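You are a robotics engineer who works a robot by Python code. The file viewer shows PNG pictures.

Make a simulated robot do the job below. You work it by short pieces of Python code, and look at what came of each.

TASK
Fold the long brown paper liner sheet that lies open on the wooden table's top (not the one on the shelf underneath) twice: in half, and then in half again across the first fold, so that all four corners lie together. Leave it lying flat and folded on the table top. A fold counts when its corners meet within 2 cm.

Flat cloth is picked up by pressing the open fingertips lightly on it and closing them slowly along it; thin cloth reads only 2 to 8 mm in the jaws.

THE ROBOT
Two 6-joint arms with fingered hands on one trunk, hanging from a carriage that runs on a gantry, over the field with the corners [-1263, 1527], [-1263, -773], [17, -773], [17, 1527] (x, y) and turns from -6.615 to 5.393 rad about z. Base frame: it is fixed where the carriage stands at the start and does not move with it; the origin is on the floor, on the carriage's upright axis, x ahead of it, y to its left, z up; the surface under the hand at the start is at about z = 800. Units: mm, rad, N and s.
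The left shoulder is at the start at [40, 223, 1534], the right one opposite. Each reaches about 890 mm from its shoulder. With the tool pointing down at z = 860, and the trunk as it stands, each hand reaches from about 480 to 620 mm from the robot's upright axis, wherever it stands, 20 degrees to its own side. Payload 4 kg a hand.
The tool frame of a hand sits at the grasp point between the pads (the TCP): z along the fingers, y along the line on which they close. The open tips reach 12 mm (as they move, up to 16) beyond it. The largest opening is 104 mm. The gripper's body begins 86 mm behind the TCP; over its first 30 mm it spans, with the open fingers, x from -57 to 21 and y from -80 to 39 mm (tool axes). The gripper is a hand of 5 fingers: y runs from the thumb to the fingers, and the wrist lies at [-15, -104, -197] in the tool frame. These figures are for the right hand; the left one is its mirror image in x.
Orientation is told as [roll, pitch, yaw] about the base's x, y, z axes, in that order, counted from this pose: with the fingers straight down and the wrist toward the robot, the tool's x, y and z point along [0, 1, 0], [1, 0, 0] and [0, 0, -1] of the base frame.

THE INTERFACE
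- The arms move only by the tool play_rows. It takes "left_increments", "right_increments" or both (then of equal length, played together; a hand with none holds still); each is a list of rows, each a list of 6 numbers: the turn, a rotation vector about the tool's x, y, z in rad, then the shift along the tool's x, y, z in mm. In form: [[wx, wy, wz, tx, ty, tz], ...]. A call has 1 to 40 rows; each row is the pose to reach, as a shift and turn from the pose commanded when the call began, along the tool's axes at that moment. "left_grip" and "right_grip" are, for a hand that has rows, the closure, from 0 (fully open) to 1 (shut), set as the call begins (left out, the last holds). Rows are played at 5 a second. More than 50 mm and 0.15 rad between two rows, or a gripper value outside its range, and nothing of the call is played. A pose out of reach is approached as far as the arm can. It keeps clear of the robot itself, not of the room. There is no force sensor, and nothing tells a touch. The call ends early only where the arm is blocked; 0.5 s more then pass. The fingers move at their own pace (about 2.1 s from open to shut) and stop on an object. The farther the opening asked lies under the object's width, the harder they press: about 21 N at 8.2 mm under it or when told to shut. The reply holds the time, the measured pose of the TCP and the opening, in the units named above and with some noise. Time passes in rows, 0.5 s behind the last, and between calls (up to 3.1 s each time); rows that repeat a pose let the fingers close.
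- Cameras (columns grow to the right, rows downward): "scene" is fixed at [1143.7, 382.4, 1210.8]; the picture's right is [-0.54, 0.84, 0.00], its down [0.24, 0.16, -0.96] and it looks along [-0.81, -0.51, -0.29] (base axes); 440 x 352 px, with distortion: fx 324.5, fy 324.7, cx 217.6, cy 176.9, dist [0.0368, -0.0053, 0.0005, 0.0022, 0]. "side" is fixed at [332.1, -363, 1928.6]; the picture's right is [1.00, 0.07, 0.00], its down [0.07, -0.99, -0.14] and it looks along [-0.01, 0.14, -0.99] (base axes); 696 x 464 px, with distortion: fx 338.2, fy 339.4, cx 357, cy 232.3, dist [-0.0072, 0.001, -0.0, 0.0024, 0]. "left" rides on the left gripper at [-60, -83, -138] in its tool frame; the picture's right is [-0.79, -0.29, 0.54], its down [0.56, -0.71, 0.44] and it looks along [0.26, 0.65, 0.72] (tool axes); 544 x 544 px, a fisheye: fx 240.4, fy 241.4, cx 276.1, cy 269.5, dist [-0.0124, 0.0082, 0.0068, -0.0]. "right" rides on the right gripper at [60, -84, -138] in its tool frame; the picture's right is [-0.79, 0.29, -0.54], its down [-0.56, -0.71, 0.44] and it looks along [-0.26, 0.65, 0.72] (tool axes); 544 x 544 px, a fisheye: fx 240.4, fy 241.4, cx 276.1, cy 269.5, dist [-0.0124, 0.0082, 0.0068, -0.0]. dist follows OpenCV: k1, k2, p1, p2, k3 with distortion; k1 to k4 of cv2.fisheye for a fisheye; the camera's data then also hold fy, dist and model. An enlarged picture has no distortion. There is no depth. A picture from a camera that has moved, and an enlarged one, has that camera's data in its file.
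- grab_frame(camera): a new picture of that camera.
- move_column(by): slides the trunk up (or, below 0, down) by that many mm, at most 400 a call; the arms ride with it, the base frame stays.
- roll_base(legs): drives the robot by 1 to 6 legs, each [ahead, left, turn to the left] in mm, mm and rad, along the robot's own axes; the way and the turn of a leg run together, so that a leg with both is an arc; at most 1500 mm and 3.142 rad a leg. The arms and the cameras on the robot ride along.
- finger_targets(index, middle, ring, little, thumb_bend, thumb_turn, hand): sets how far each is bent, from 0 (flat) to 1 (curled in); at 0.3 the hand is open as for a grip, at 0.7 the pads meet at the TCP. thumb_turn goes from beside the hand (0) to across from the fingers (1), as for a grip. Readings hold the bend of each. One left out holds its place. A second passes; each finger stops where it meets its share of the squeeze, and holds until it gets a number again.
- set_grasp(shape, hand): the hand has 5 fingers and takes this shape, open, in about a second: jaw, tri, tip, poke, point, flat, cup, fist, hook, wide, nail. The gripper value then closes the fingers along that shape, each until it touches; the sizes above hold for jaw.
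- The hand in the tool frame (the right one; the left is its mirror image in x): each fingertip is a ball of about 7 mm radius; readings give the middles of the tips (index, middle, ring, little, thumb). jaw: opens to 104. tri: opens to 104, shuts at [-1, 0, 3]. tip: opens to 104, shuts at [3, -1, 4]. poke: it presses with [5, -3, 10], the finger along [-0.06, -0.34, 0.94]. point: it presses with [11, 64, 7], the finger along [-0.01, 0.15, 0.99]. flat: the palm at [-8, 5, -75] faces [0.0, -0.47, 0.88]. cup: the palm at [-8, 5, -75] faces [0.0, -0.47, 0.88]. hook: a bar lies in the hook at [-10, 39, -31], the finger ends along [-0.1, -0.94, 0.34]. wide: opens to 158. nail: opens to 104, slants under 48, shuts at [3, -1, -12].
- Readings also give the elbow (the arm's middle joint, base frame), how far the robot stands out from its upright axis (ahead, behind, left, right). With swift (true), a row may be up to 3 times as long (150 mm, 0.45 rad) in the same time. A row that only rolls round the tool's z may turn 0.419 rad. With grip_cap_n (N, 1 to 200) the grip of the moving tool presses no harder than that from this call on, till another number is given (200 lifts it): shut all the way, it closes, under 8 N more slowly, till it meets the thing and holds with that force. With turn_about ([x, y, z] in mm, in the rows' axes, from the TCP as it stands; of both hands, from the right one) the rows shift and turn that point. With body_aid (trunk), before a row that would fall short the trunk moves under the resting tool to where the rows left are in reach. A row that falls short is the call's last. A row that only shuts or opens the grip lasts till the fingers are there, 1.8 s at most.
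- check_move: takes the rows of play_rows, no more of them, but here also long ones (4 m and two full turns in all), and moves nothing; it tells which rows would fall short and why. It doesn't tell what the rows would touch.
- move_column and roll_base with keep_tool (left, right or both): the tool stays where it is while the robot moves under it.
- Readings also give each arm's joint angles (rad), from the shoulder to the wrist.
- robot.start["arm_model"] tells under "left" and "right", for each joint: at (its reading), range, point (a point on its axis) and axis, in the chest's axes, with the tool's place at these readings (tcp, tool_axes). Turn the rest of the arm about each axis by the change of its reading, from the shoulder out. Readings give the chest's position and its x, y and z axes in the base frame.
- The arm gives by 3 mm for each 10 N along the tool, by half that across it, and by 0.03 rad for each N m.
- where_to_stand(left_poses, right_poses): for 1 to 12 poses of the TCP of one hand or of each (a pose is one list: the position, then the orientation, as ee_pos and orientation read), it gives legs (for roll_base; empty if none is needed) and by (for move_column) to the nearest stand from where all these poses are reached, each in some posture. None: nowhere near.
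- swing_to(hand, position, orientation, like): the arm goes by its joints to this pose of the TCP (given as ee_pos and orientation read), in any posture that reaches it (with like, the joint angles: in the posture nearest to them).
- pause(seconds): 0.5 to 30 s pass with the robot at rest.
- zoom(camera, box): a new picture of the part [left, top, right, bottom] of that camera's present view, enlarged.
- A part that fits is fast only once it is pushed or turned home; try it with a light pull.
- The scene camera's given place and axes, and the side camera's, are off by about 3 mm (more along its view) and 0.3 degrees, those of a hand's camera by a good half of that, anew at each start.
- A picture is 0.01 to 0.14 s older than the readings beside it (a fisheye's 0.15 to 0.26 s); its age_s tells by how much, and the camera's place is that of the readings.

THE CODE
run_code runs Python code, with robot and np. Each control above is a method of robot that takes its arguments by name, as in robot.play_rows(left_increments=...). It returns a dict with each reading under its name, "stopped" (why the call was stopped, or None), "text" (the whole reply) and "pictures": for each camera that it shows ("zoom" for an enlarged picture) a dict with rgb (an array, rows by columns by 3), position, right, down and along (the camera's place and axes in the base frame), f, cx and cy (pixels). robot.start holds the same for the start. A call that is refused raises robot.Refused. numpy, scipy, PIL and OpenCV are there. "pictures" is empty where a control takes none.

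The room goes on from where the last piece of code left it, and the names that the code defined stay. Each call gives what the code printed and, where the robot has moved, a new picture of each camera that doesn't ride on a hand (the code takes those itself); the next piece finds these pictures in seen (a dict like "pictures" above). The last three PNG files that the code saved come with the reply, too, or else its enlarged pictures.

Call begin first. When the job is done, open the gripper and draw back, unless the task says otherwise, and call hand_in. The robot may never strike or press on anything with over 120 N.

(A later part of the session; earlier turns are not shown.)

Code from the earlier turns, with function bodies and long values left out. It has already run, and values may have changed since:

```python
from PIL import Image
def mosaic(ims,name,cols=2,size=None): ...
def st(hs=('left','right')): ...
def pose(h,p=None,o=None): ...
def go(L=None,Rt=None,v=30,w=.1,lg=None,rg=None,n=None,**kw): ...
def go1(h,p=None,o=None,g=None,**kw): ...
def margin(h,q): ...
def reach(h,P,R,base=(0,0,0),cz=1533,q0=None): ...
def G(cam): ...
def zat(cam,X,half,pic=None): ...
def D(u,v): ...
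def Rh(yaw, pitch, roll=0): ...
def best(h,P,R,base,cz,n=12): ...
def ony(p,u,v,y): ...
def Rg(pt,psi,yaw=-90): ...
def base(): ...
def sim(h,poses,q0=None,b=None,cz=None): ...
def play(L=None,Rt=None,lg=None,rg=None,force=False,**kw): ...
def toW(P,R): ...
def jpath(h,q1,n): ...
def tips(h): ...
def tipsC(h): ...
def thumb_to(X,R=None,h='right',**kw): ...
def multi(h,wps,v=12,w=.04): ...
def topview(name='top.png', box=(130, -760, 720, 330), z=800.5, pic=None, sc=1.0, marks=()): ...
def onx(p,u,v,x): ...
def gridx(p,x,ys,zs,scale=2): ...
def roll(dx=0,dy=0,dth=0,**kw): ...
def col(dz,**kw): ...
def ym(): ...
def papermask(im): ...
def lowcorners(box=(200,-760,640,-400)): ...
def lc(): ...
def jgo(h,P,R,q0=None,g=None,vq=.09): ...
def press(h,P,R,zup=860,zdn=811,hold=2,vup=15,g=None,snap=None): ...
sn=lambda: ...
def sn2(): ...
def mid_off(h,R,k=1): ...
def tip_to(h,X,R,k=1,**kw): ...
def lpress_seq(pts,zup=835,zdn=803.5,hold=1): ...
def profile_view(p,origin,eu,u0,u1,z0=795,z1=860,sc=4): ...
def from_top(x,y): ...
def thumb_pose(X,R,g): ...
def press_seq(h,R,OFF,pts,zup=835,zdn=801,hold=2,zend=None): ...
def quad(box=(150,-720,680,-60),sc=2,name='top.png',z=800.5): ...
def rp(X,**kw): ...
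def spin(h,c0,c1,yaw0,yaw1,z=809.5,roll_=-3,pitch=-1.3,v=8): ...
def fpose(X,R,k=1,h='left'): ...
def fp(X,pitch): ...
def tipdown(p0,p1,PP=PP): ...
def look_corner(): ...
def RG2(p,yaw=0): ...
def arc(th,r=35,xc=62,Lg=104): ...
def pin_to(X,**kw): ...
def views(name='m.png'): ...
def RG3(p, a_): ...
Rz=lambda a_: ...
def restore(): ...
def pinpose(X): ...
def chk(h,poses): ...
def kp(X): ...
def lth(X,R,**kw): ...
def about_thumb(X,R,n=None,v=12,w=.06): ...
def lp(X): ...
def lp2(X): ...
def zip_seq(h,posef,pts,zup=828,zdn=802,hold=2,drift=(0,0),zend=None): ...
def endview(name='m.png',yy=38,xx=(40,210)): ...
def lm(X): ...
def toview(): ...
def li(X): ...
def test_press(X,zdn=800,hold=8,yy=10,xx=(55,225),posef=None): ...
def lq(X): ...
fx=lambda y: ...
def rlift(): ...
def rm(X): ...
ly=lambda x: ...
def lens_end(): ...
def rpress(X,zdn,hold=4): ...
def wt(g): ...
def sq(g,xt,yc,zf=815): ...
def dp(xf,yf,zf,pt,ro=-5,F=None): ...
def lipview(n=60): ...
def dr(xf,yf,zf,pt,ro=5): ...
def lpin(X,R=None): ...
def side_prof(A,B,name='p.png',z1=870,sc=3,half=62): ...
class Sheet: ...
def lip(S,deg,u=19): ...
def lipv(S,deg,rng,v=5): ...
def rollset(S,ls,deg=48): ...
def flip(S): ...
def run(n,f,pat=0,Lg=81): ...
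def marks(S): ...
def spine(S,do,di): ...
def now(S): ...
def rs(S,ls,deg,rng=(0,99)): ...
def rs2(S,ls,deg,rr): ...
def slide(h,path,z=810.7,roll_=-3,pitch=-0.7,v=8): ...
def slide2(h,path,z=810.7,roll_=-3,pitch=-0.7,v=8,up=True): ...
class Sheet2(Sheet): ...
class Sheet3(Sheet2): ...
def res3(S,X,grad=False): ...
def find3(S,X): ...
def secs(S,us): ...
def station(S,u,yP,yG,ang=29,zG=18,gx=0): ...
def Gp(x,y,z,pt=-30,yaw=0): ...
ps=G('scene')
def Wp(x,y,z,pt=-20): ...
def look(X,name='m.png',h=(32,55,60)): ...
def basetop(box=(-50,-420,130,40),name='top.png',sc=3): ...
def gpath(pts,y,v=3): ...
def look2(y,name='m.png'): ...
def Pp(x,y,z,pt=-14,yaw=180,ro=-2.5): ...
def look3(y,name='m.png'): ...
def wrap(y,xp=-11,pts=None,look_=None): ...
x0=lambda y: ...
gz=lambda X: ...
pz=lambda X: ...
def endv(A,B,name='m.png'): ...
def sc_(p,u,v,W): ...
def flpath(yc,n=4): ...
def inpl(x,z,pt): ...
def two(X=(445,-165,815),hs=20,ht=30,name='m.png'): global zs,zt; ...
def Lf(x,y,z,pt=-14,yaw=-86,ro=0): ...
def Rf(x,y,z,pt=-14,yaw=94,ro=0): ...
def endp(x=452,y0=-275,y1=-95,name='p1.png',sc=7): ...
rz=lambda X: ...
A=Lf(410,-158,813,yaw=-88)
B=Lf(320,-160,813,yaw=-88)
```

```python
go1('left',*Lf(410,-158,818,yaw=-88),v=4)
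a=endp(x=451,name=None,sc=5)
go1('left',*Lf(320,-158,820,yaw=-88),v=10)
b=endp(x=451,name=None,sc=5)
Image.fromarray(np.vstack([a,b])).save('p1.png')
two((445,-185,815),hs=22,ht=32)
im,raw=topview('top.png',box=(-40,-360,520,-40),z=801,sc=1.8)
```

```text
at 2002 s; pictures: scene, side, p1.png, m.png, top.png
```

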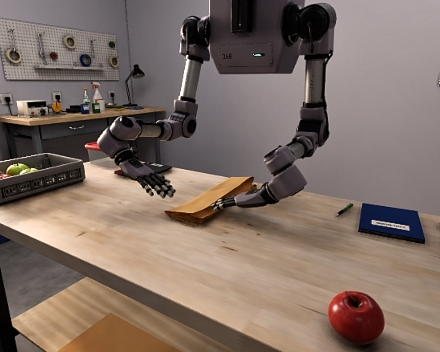

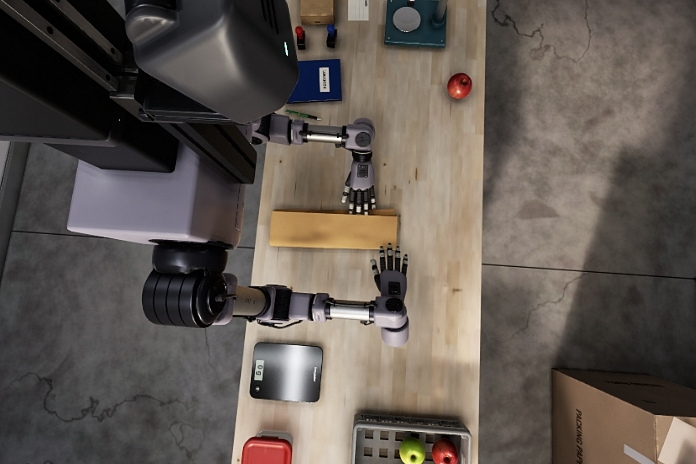

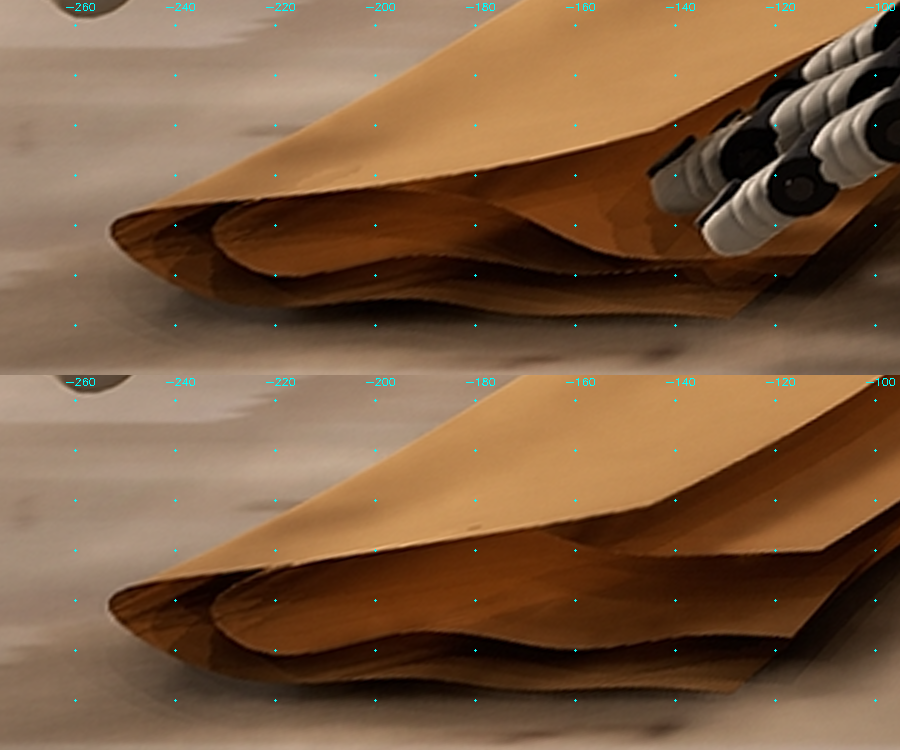

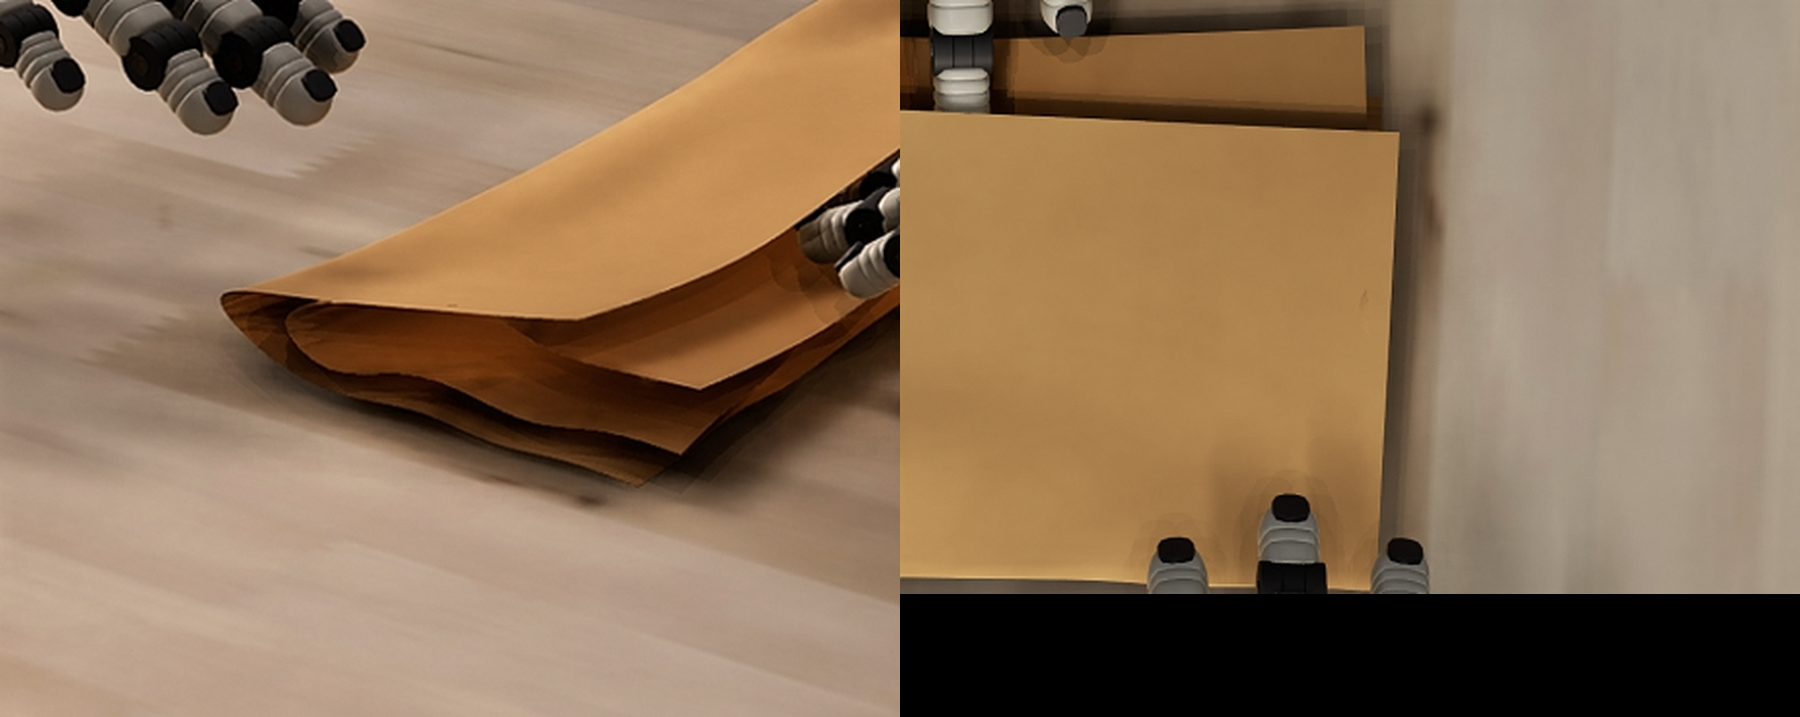

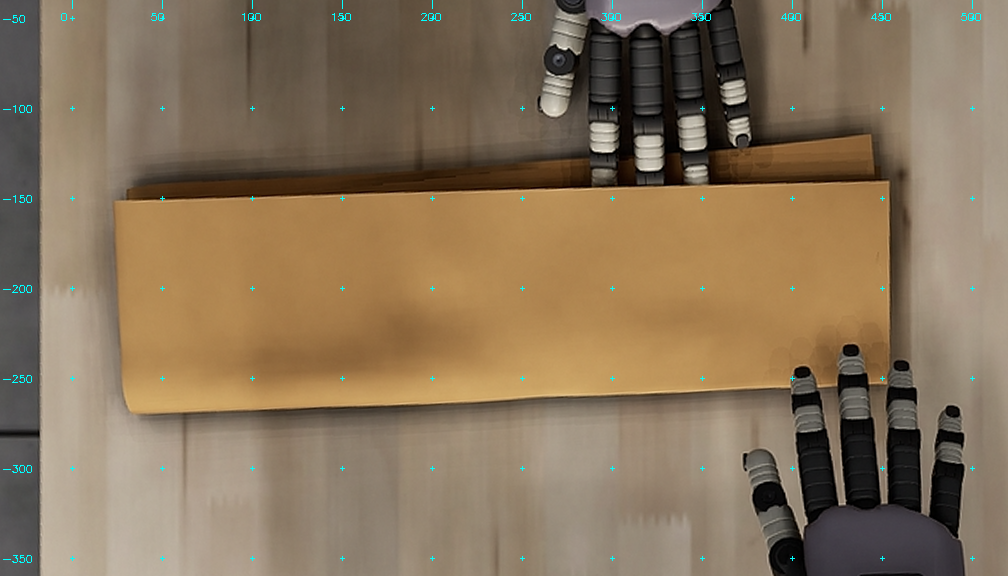

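```python
go1('left',*Lf(320,-150,826,yaw=-88),v=5)
go1('left',*Lf(320,-85,832,yaw=-88),v=8)
robot.pause(seconds=1)
b=endp(x=449,name='p1.png',sc=7)
two((445,-185,815),hs=22,ht=32)
im,raw=topview('top.png',box=(-40,-360,520,-40),z=801,sc=1.8)
```

```text
at 2006 s; pictures: scene, side, p1.png, m.png, top.png
```

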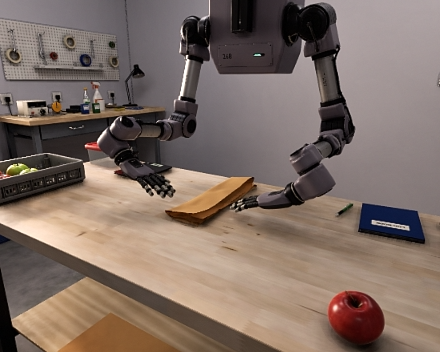

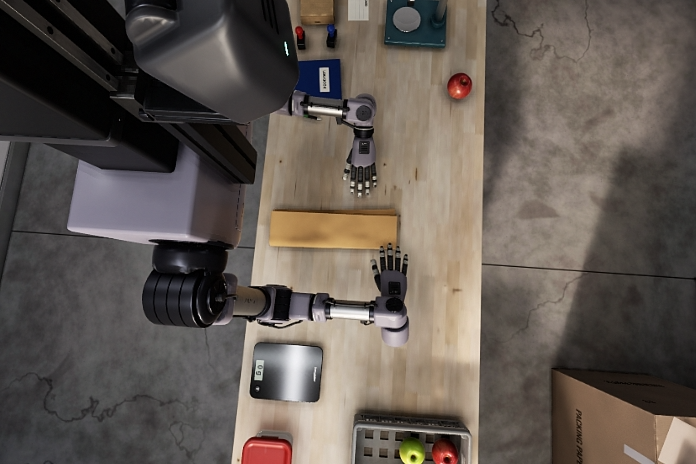

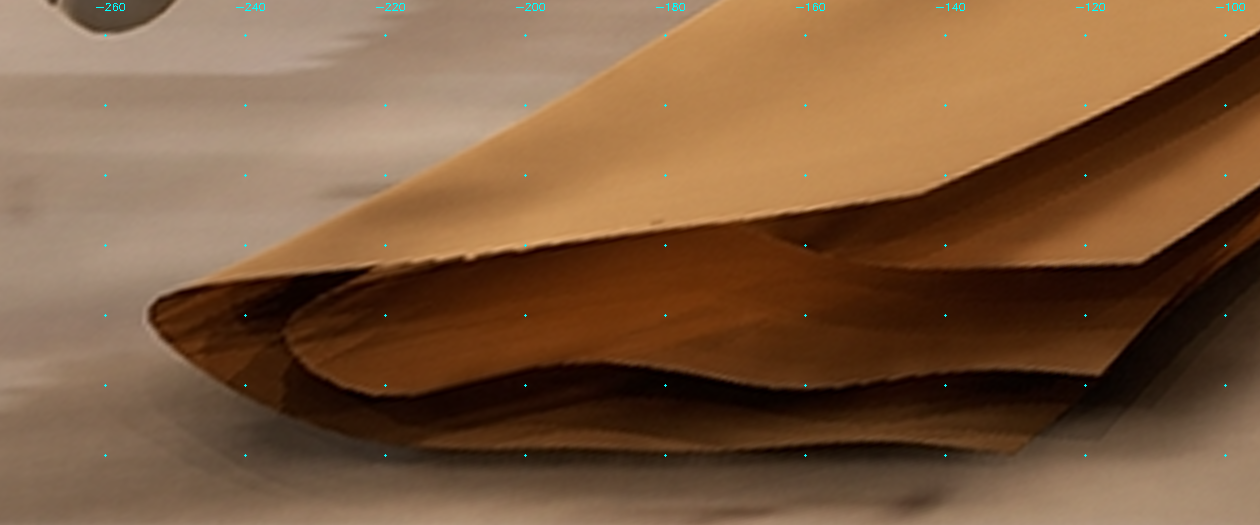

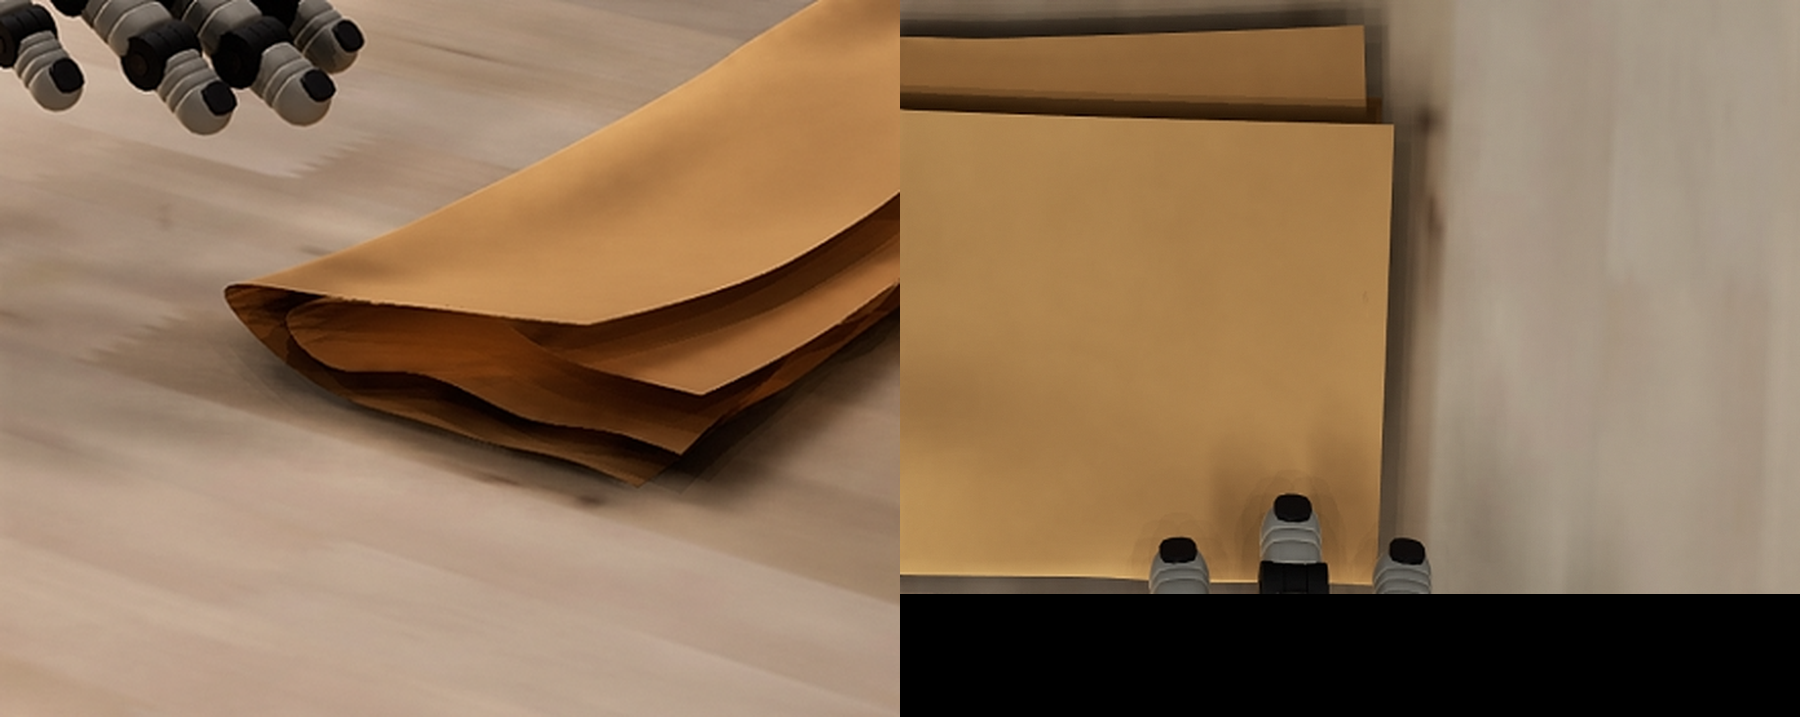

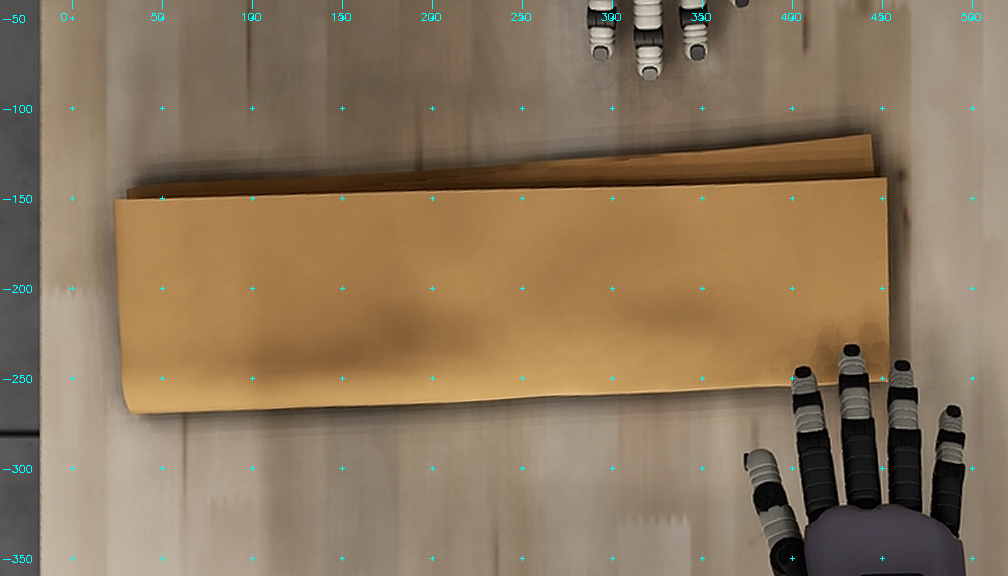

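```python
pl=G('left');pr=G('right')
print(pl['position'],pl['along'],pr['position'],pr['along'])
Image.fromarray(np.hstack([pl['rgb'],pr['rgb']])).save('p1.png')
z1=zat('scene',(250,-170,820),60,ps)
Image.fromarray(z1['rgb']).save('p2.png')
print(z1['rgb'].shape)
```

```text
[240.1 124.6 899.9] [ 0.2837 -0.7926 -0.5397] [ 360.7 -455.   956.8] [ 0.2338  0.7496 -0.6193]
(351, 440, 3)
at 2006 s; pictures: p1.png, p2.png
```

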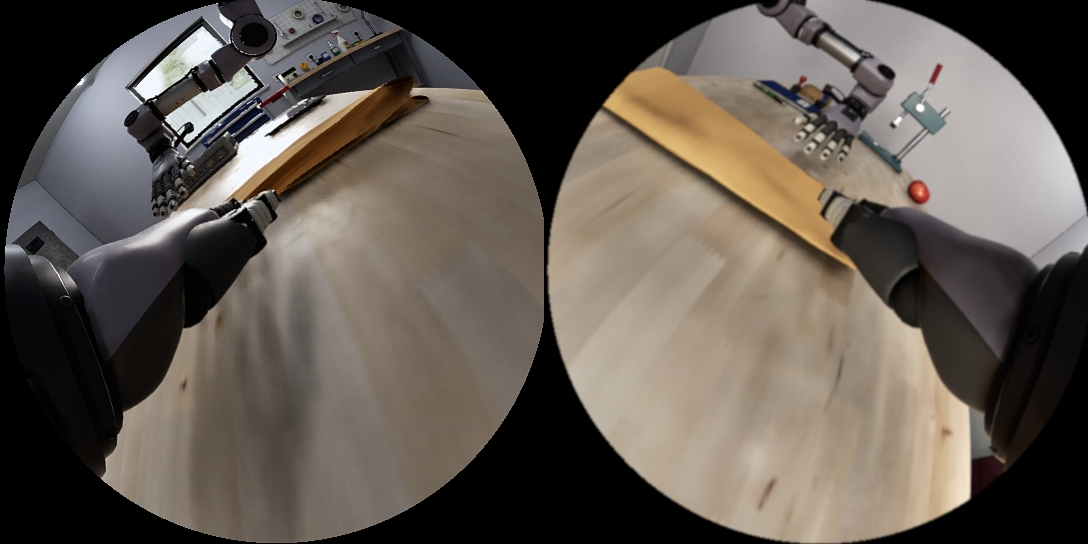

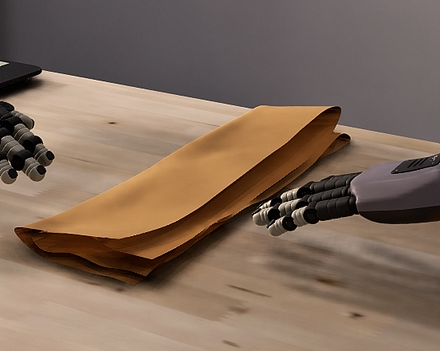

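```python
go1('left',*Lf(400,0,880,yaw=-88),v=25)
def edgep(y0=-150,y1=-135,name='p2.png',sc=3.2):
    ims=[]
    pa=zat('scene',(130,-150,830),36,ps);pb=zat('scene',(350,-140,825),44,ps)
    A=np.array([0,y0,0.]);B=np.array([450,y1,0.]);eu=(B-A)/np.linalg.norm(B-A)
    a=profile_view(pa,A,eu,0,240,790,885,sc);b=profile_view(pb,A,eu,240,480,790,885,sc)
    im=np.hstack([a,b])
    if name: Image.fromarray(im).save(name)
    return im,pa,pb
im,pa,pb=edgep()
mosaic([pb,pa],'m.png',2,900)
```

```text
at 2008 s; pictures: scene, side, p2.png, m.png
```

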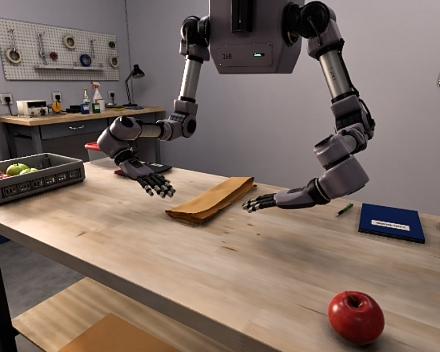

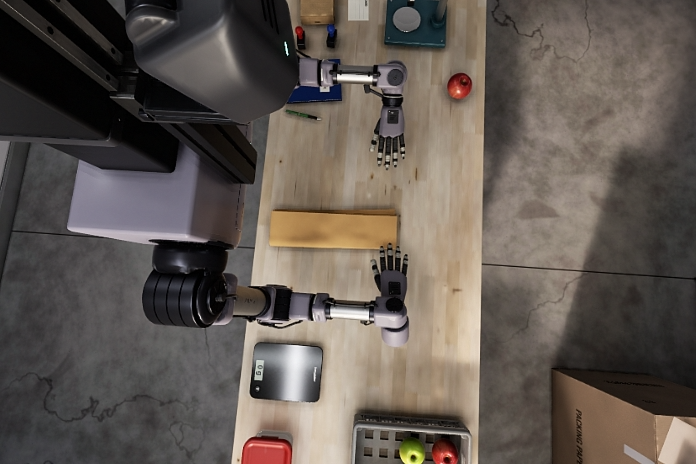

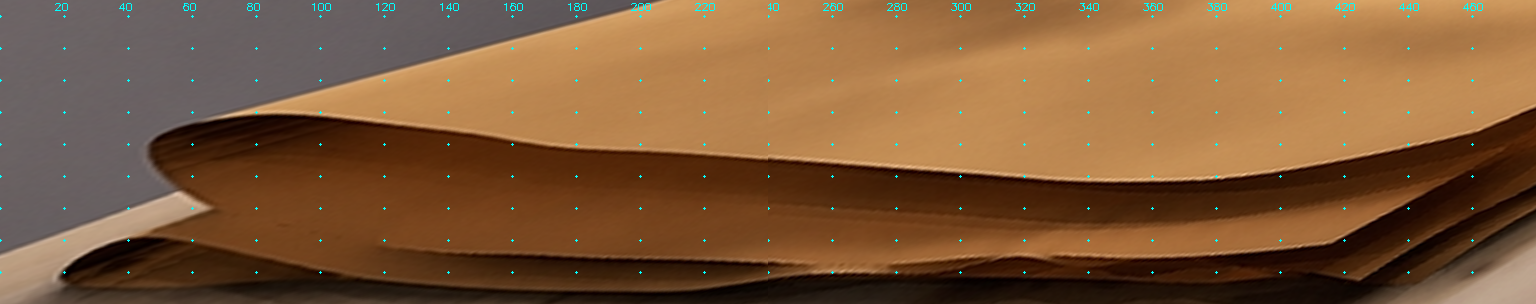

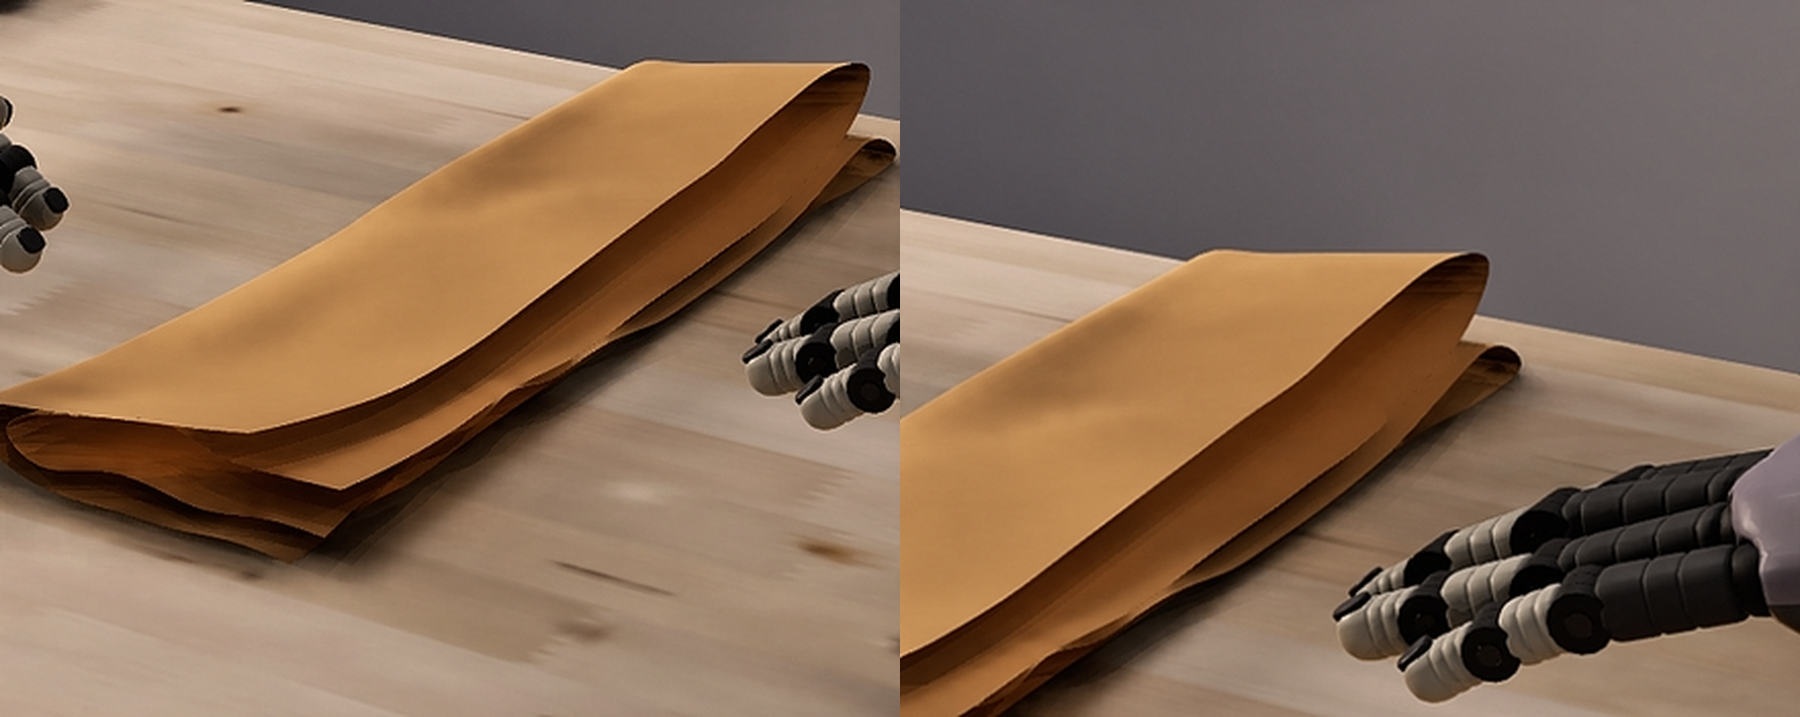

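```python
go1('left',*Lf(436,-90,830,yaw=-88),v=20)
go1('left',*Lf(436,-100,814.5,yaw=-88),v=6)
go1('left',*Lf(436,-122,814.5,yaw=-88),v=4)
print(tips('left').round(1))
a=endp(x=445,name=None,sc=5)
two((440,-140,815),hs=16,ht=24)
go1('left',*Lf(436,-124,820,yaw=-88),v=3)
b=endp(x=445,name=None,sc=5)
Image.fromarray(np.vstack([a,b])).save('p1.png')
```

```text
[[ 409.7 -112.   815. ]
 [ 435.8 -122.5  813.9]
 [ 460.4 -112.5  817. ]
 [ 484.1  -87.1  821.7]
 [ 383.2  -68.4  827.8]]
at 2013 s; pictures: scene, side, m.png, p1.png
```

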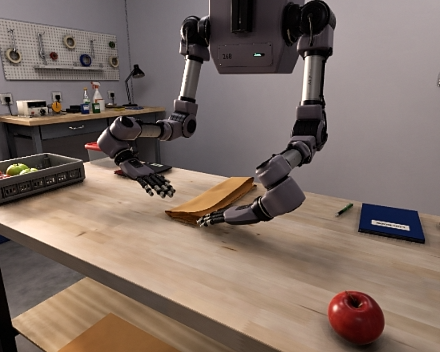

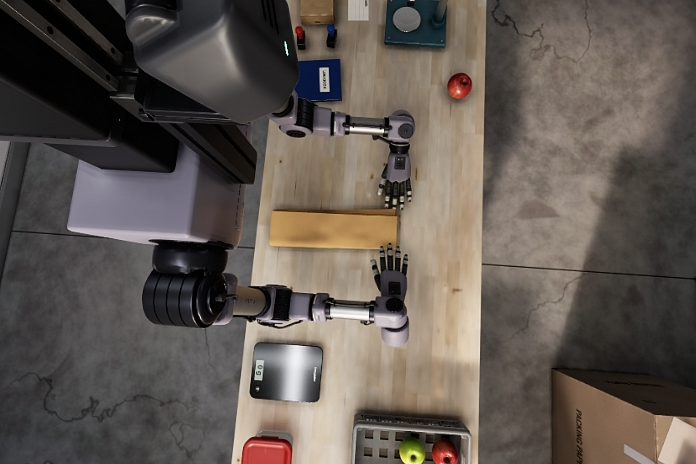

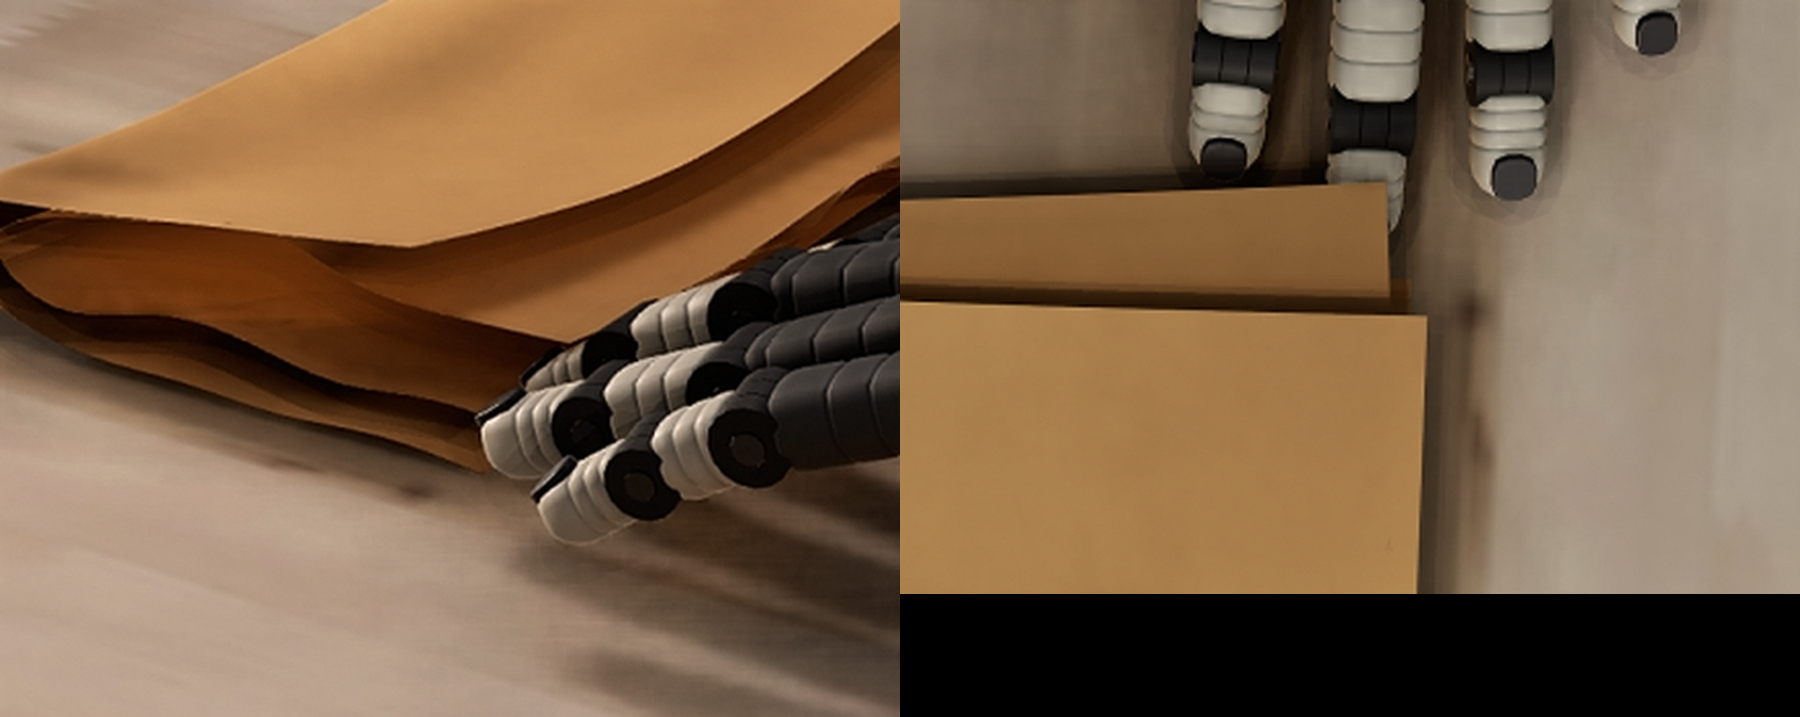

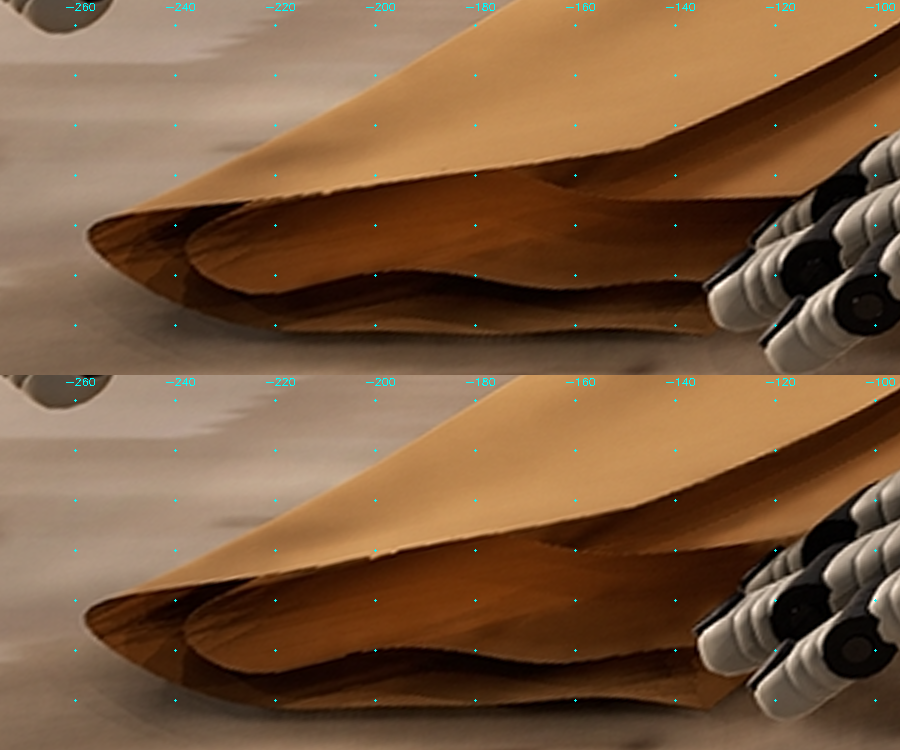

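```python
go1('left',*Lf(434,-126,824,yaw=-88),v=3)
go1('left',*Lf(432,-140,821,yaw=-88),v=3)
two((430,-140,815),hs=18,ht=26)
go1('left',*Lf(414,-148,818,yaw=-88),v=4)
go1('left',*Lf(414,-148,802.5,yaw=-88),v=3)
print(tips('left').round(1))
endp(x=447)
```

```text
[[ 388.7 -138.4  807.3]
 [ 413.9 -149.3  806.1]
 [ 438.9 -137.7  807.4]
 [ 462.6 -112.2  811.7]
 [ 361.7  -93.4  817.2]]
at 2018 s; pictures: scene, side, m.png, p1.png
```

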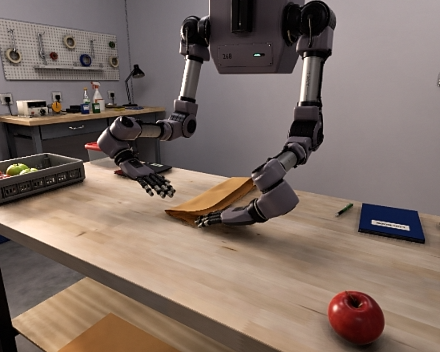

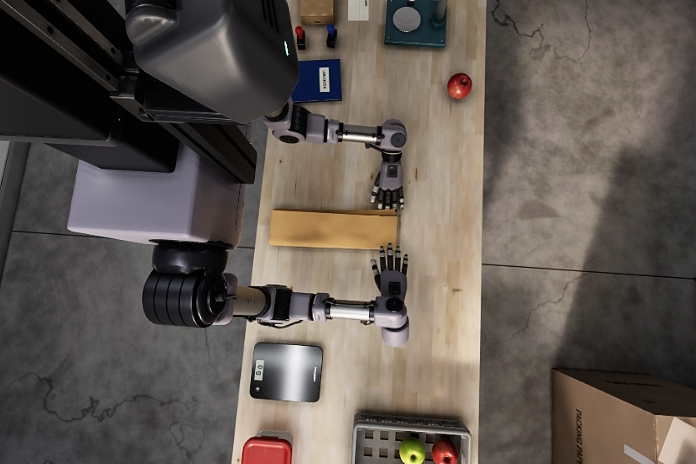

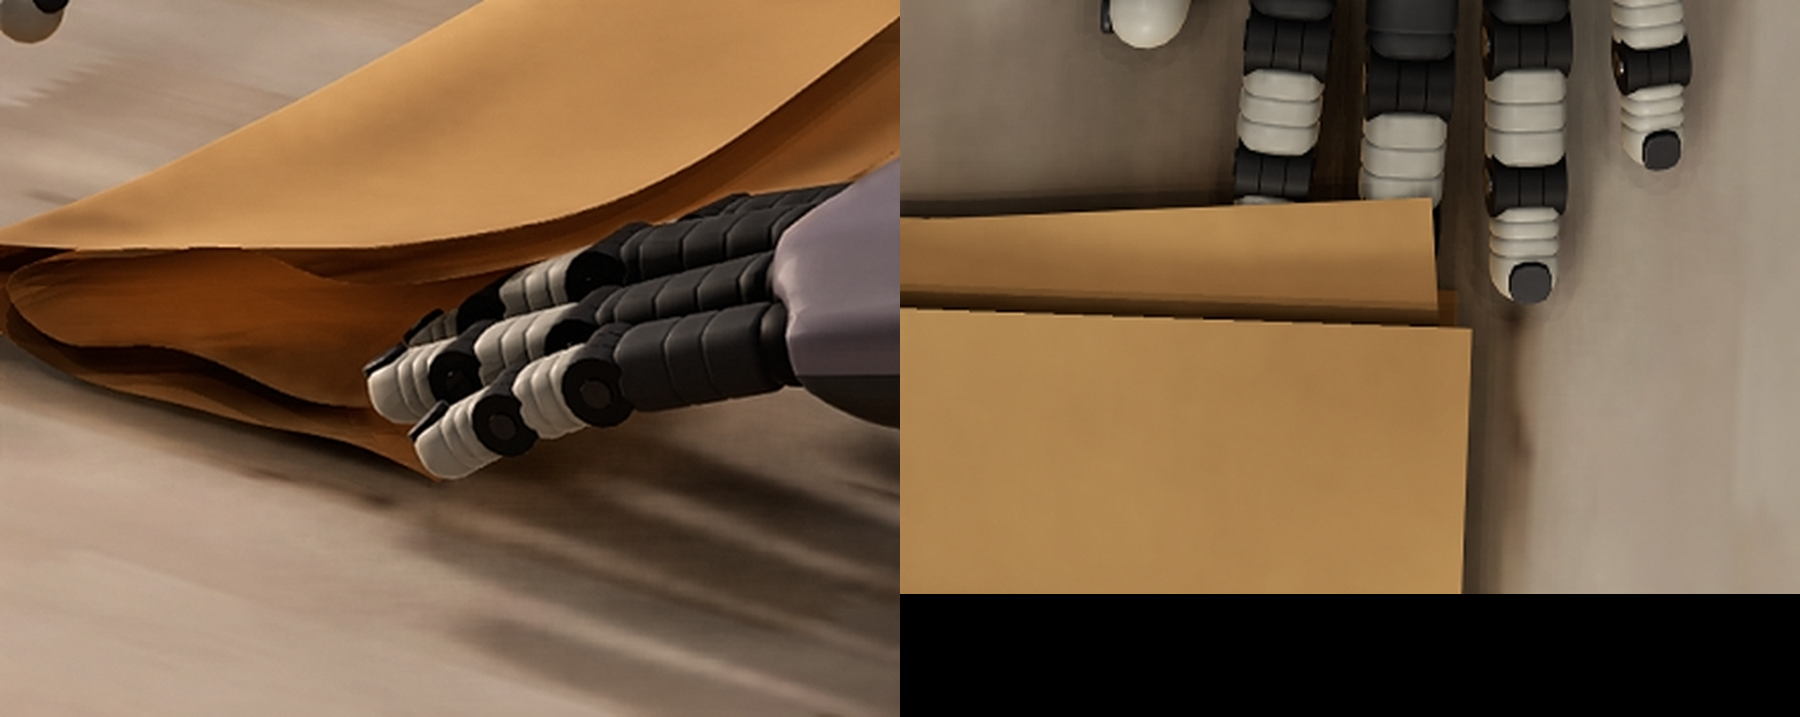

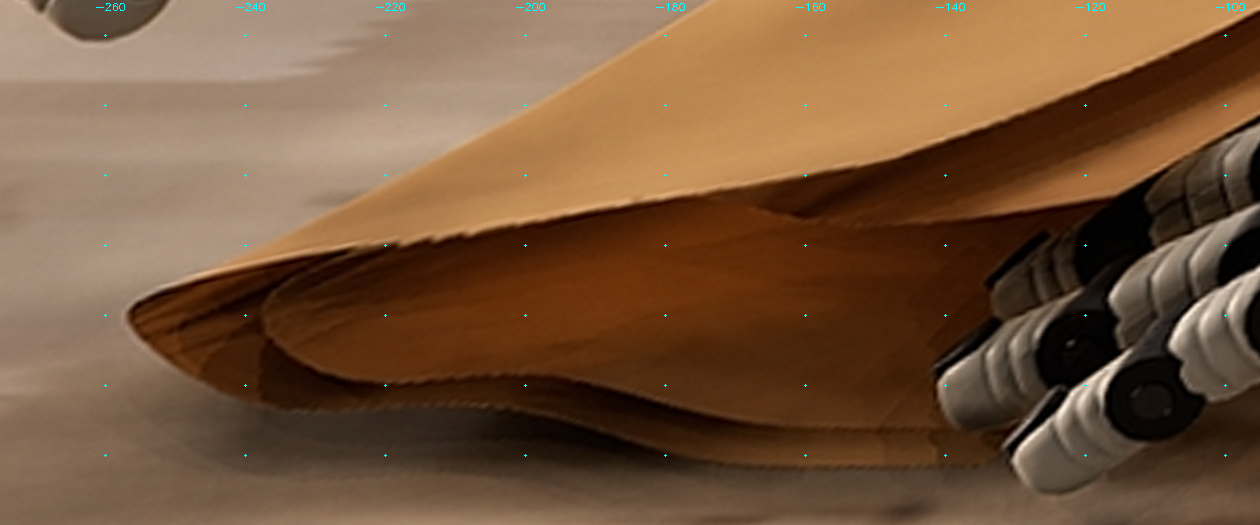

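```python
rd=lambda x,y,z:Rf(x,y,z,pt=5,yaw=92)
print(chk('right',[rd(418,-206,865),rd(418,-206,806),rd(418,-170,806)]))
go1('right',*rd(418,-206,865),v=20,w=.08)
print(tips('right').round(1))
ims=[]
for z in (830,818,810):
    go1('right',*rd(418,-206,z),v=5)
    ims.append(endp(x=447,name=None,sc=5))
print(tips('right').round(1))
Image.fromarray(np.vstack(ims)).save('p1.png')
```

```text
right hand would fall short: row 3 (row 3: the arm would meet the robot's body; short by 19.0 mm and 0.0 rad; another posture of the arm reaches the last pose; with body_aid the robot looks for a place from which the rows are in reach)
right fingertips at the last pose, as now bent (base frame): [[394.0, -179.0, 813.0], [419.0, -169.0, 807.0], [444.0, -176.0, 813.0], [469.0, -197.0, 827.0], [371.0, -218.0, 839.0]]
[[ 396.  -215.   871.1]
 [ 420.9 -205.5  866.4]
 [ 445.8 -211.9  871. ]
 [ 470.5 -232.9  885.4]
 [ 373.  -253.7  896.7]]
[[ 393.6 -214.3  816.9]
 [ 418.5 -204.9  812. ]
 [ 443.5 -211.3  816.5]
 [ 468.2 -232.4  830.8]
 [ 370.6 -253.   842.6]]
at 2025 s; pictures: scene, side, p1.png
```

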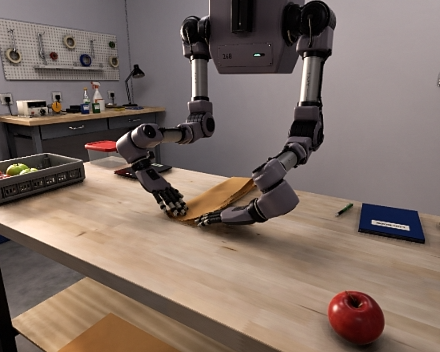

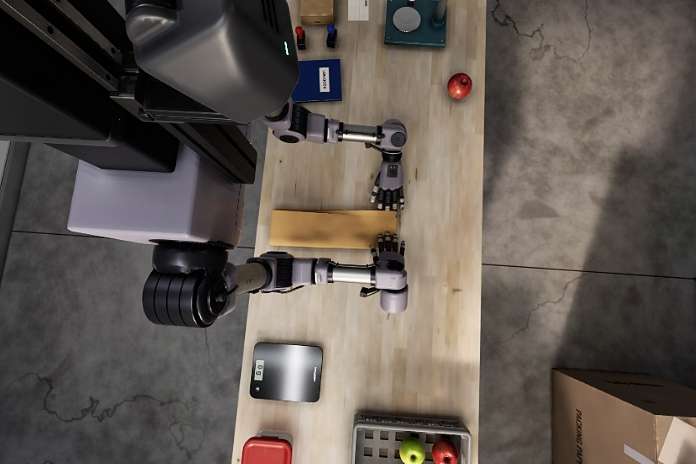

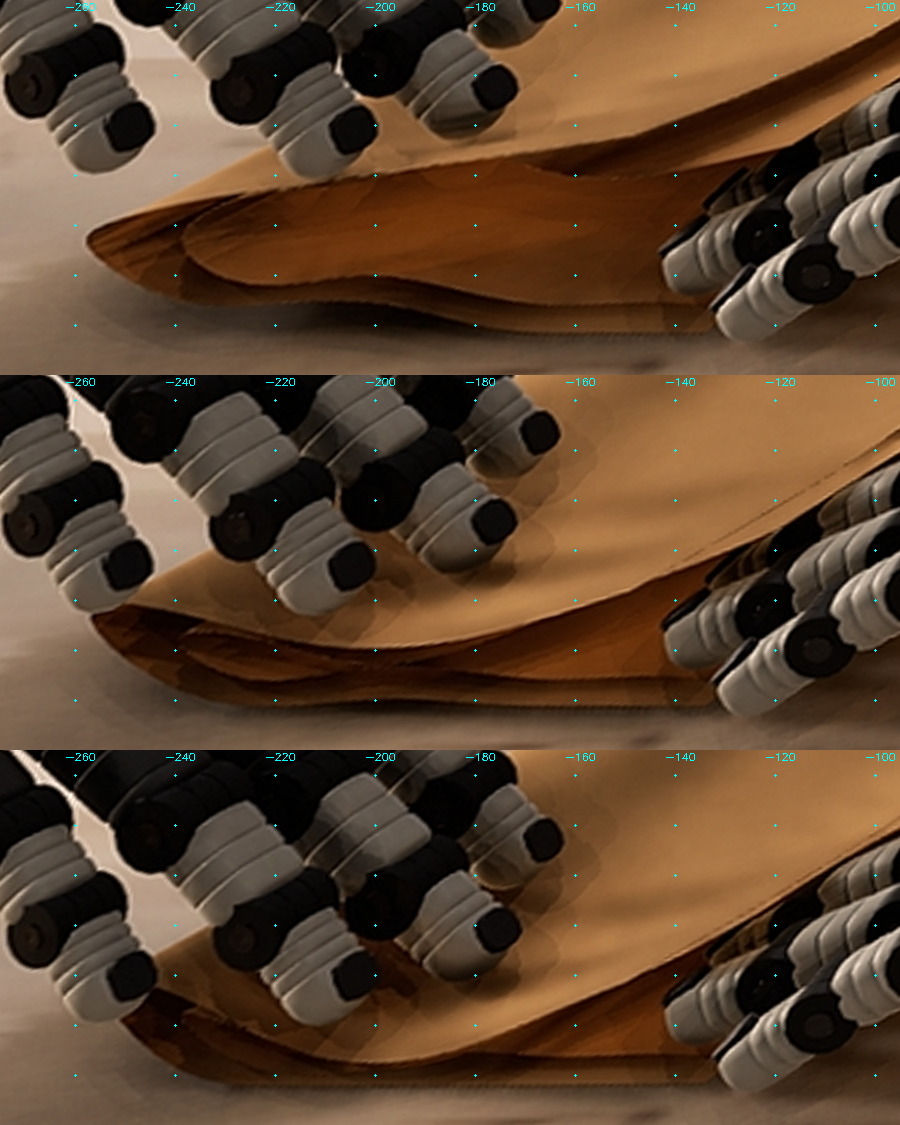

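```python
for pt in (5,0,-4,-8):
    print(pt,chk('right',[Rf(418,-206,808,pt=5,yaw=92),Rf(418,-188,808,pt=(pt+5)/2,yaw=92),Rf(418,-170,808,pt=pt,yaw=92)])[:130])
two((445,-185,815),hs=22,ht=32)
endp(x=447)
```

```text
5 right hand would fall short: row 3 (row 3: the arm would meet the robot's body; short by 17.0 mm and 0.0 rad; another posture of t
0 every row is in reach
right fingertips at the last pose, as now bent (base frame): [[394.0, -180.0, 814.0], [419.0, -169.0, 809.0]
-4 every row is in reach
right fingertips at the last pose, as now bent (base frame): [[394.0, -180.0, 813.0], [419.0, -169.0, 809.0]
-8 every row is in reach
right fingertips at the last pose, as now bent (base frame): [[394.0, -180.0, 812.0], [419.0, -169.0, 809.0]
at 2025 s; pictures: scene, side, m.png, p1.png
```

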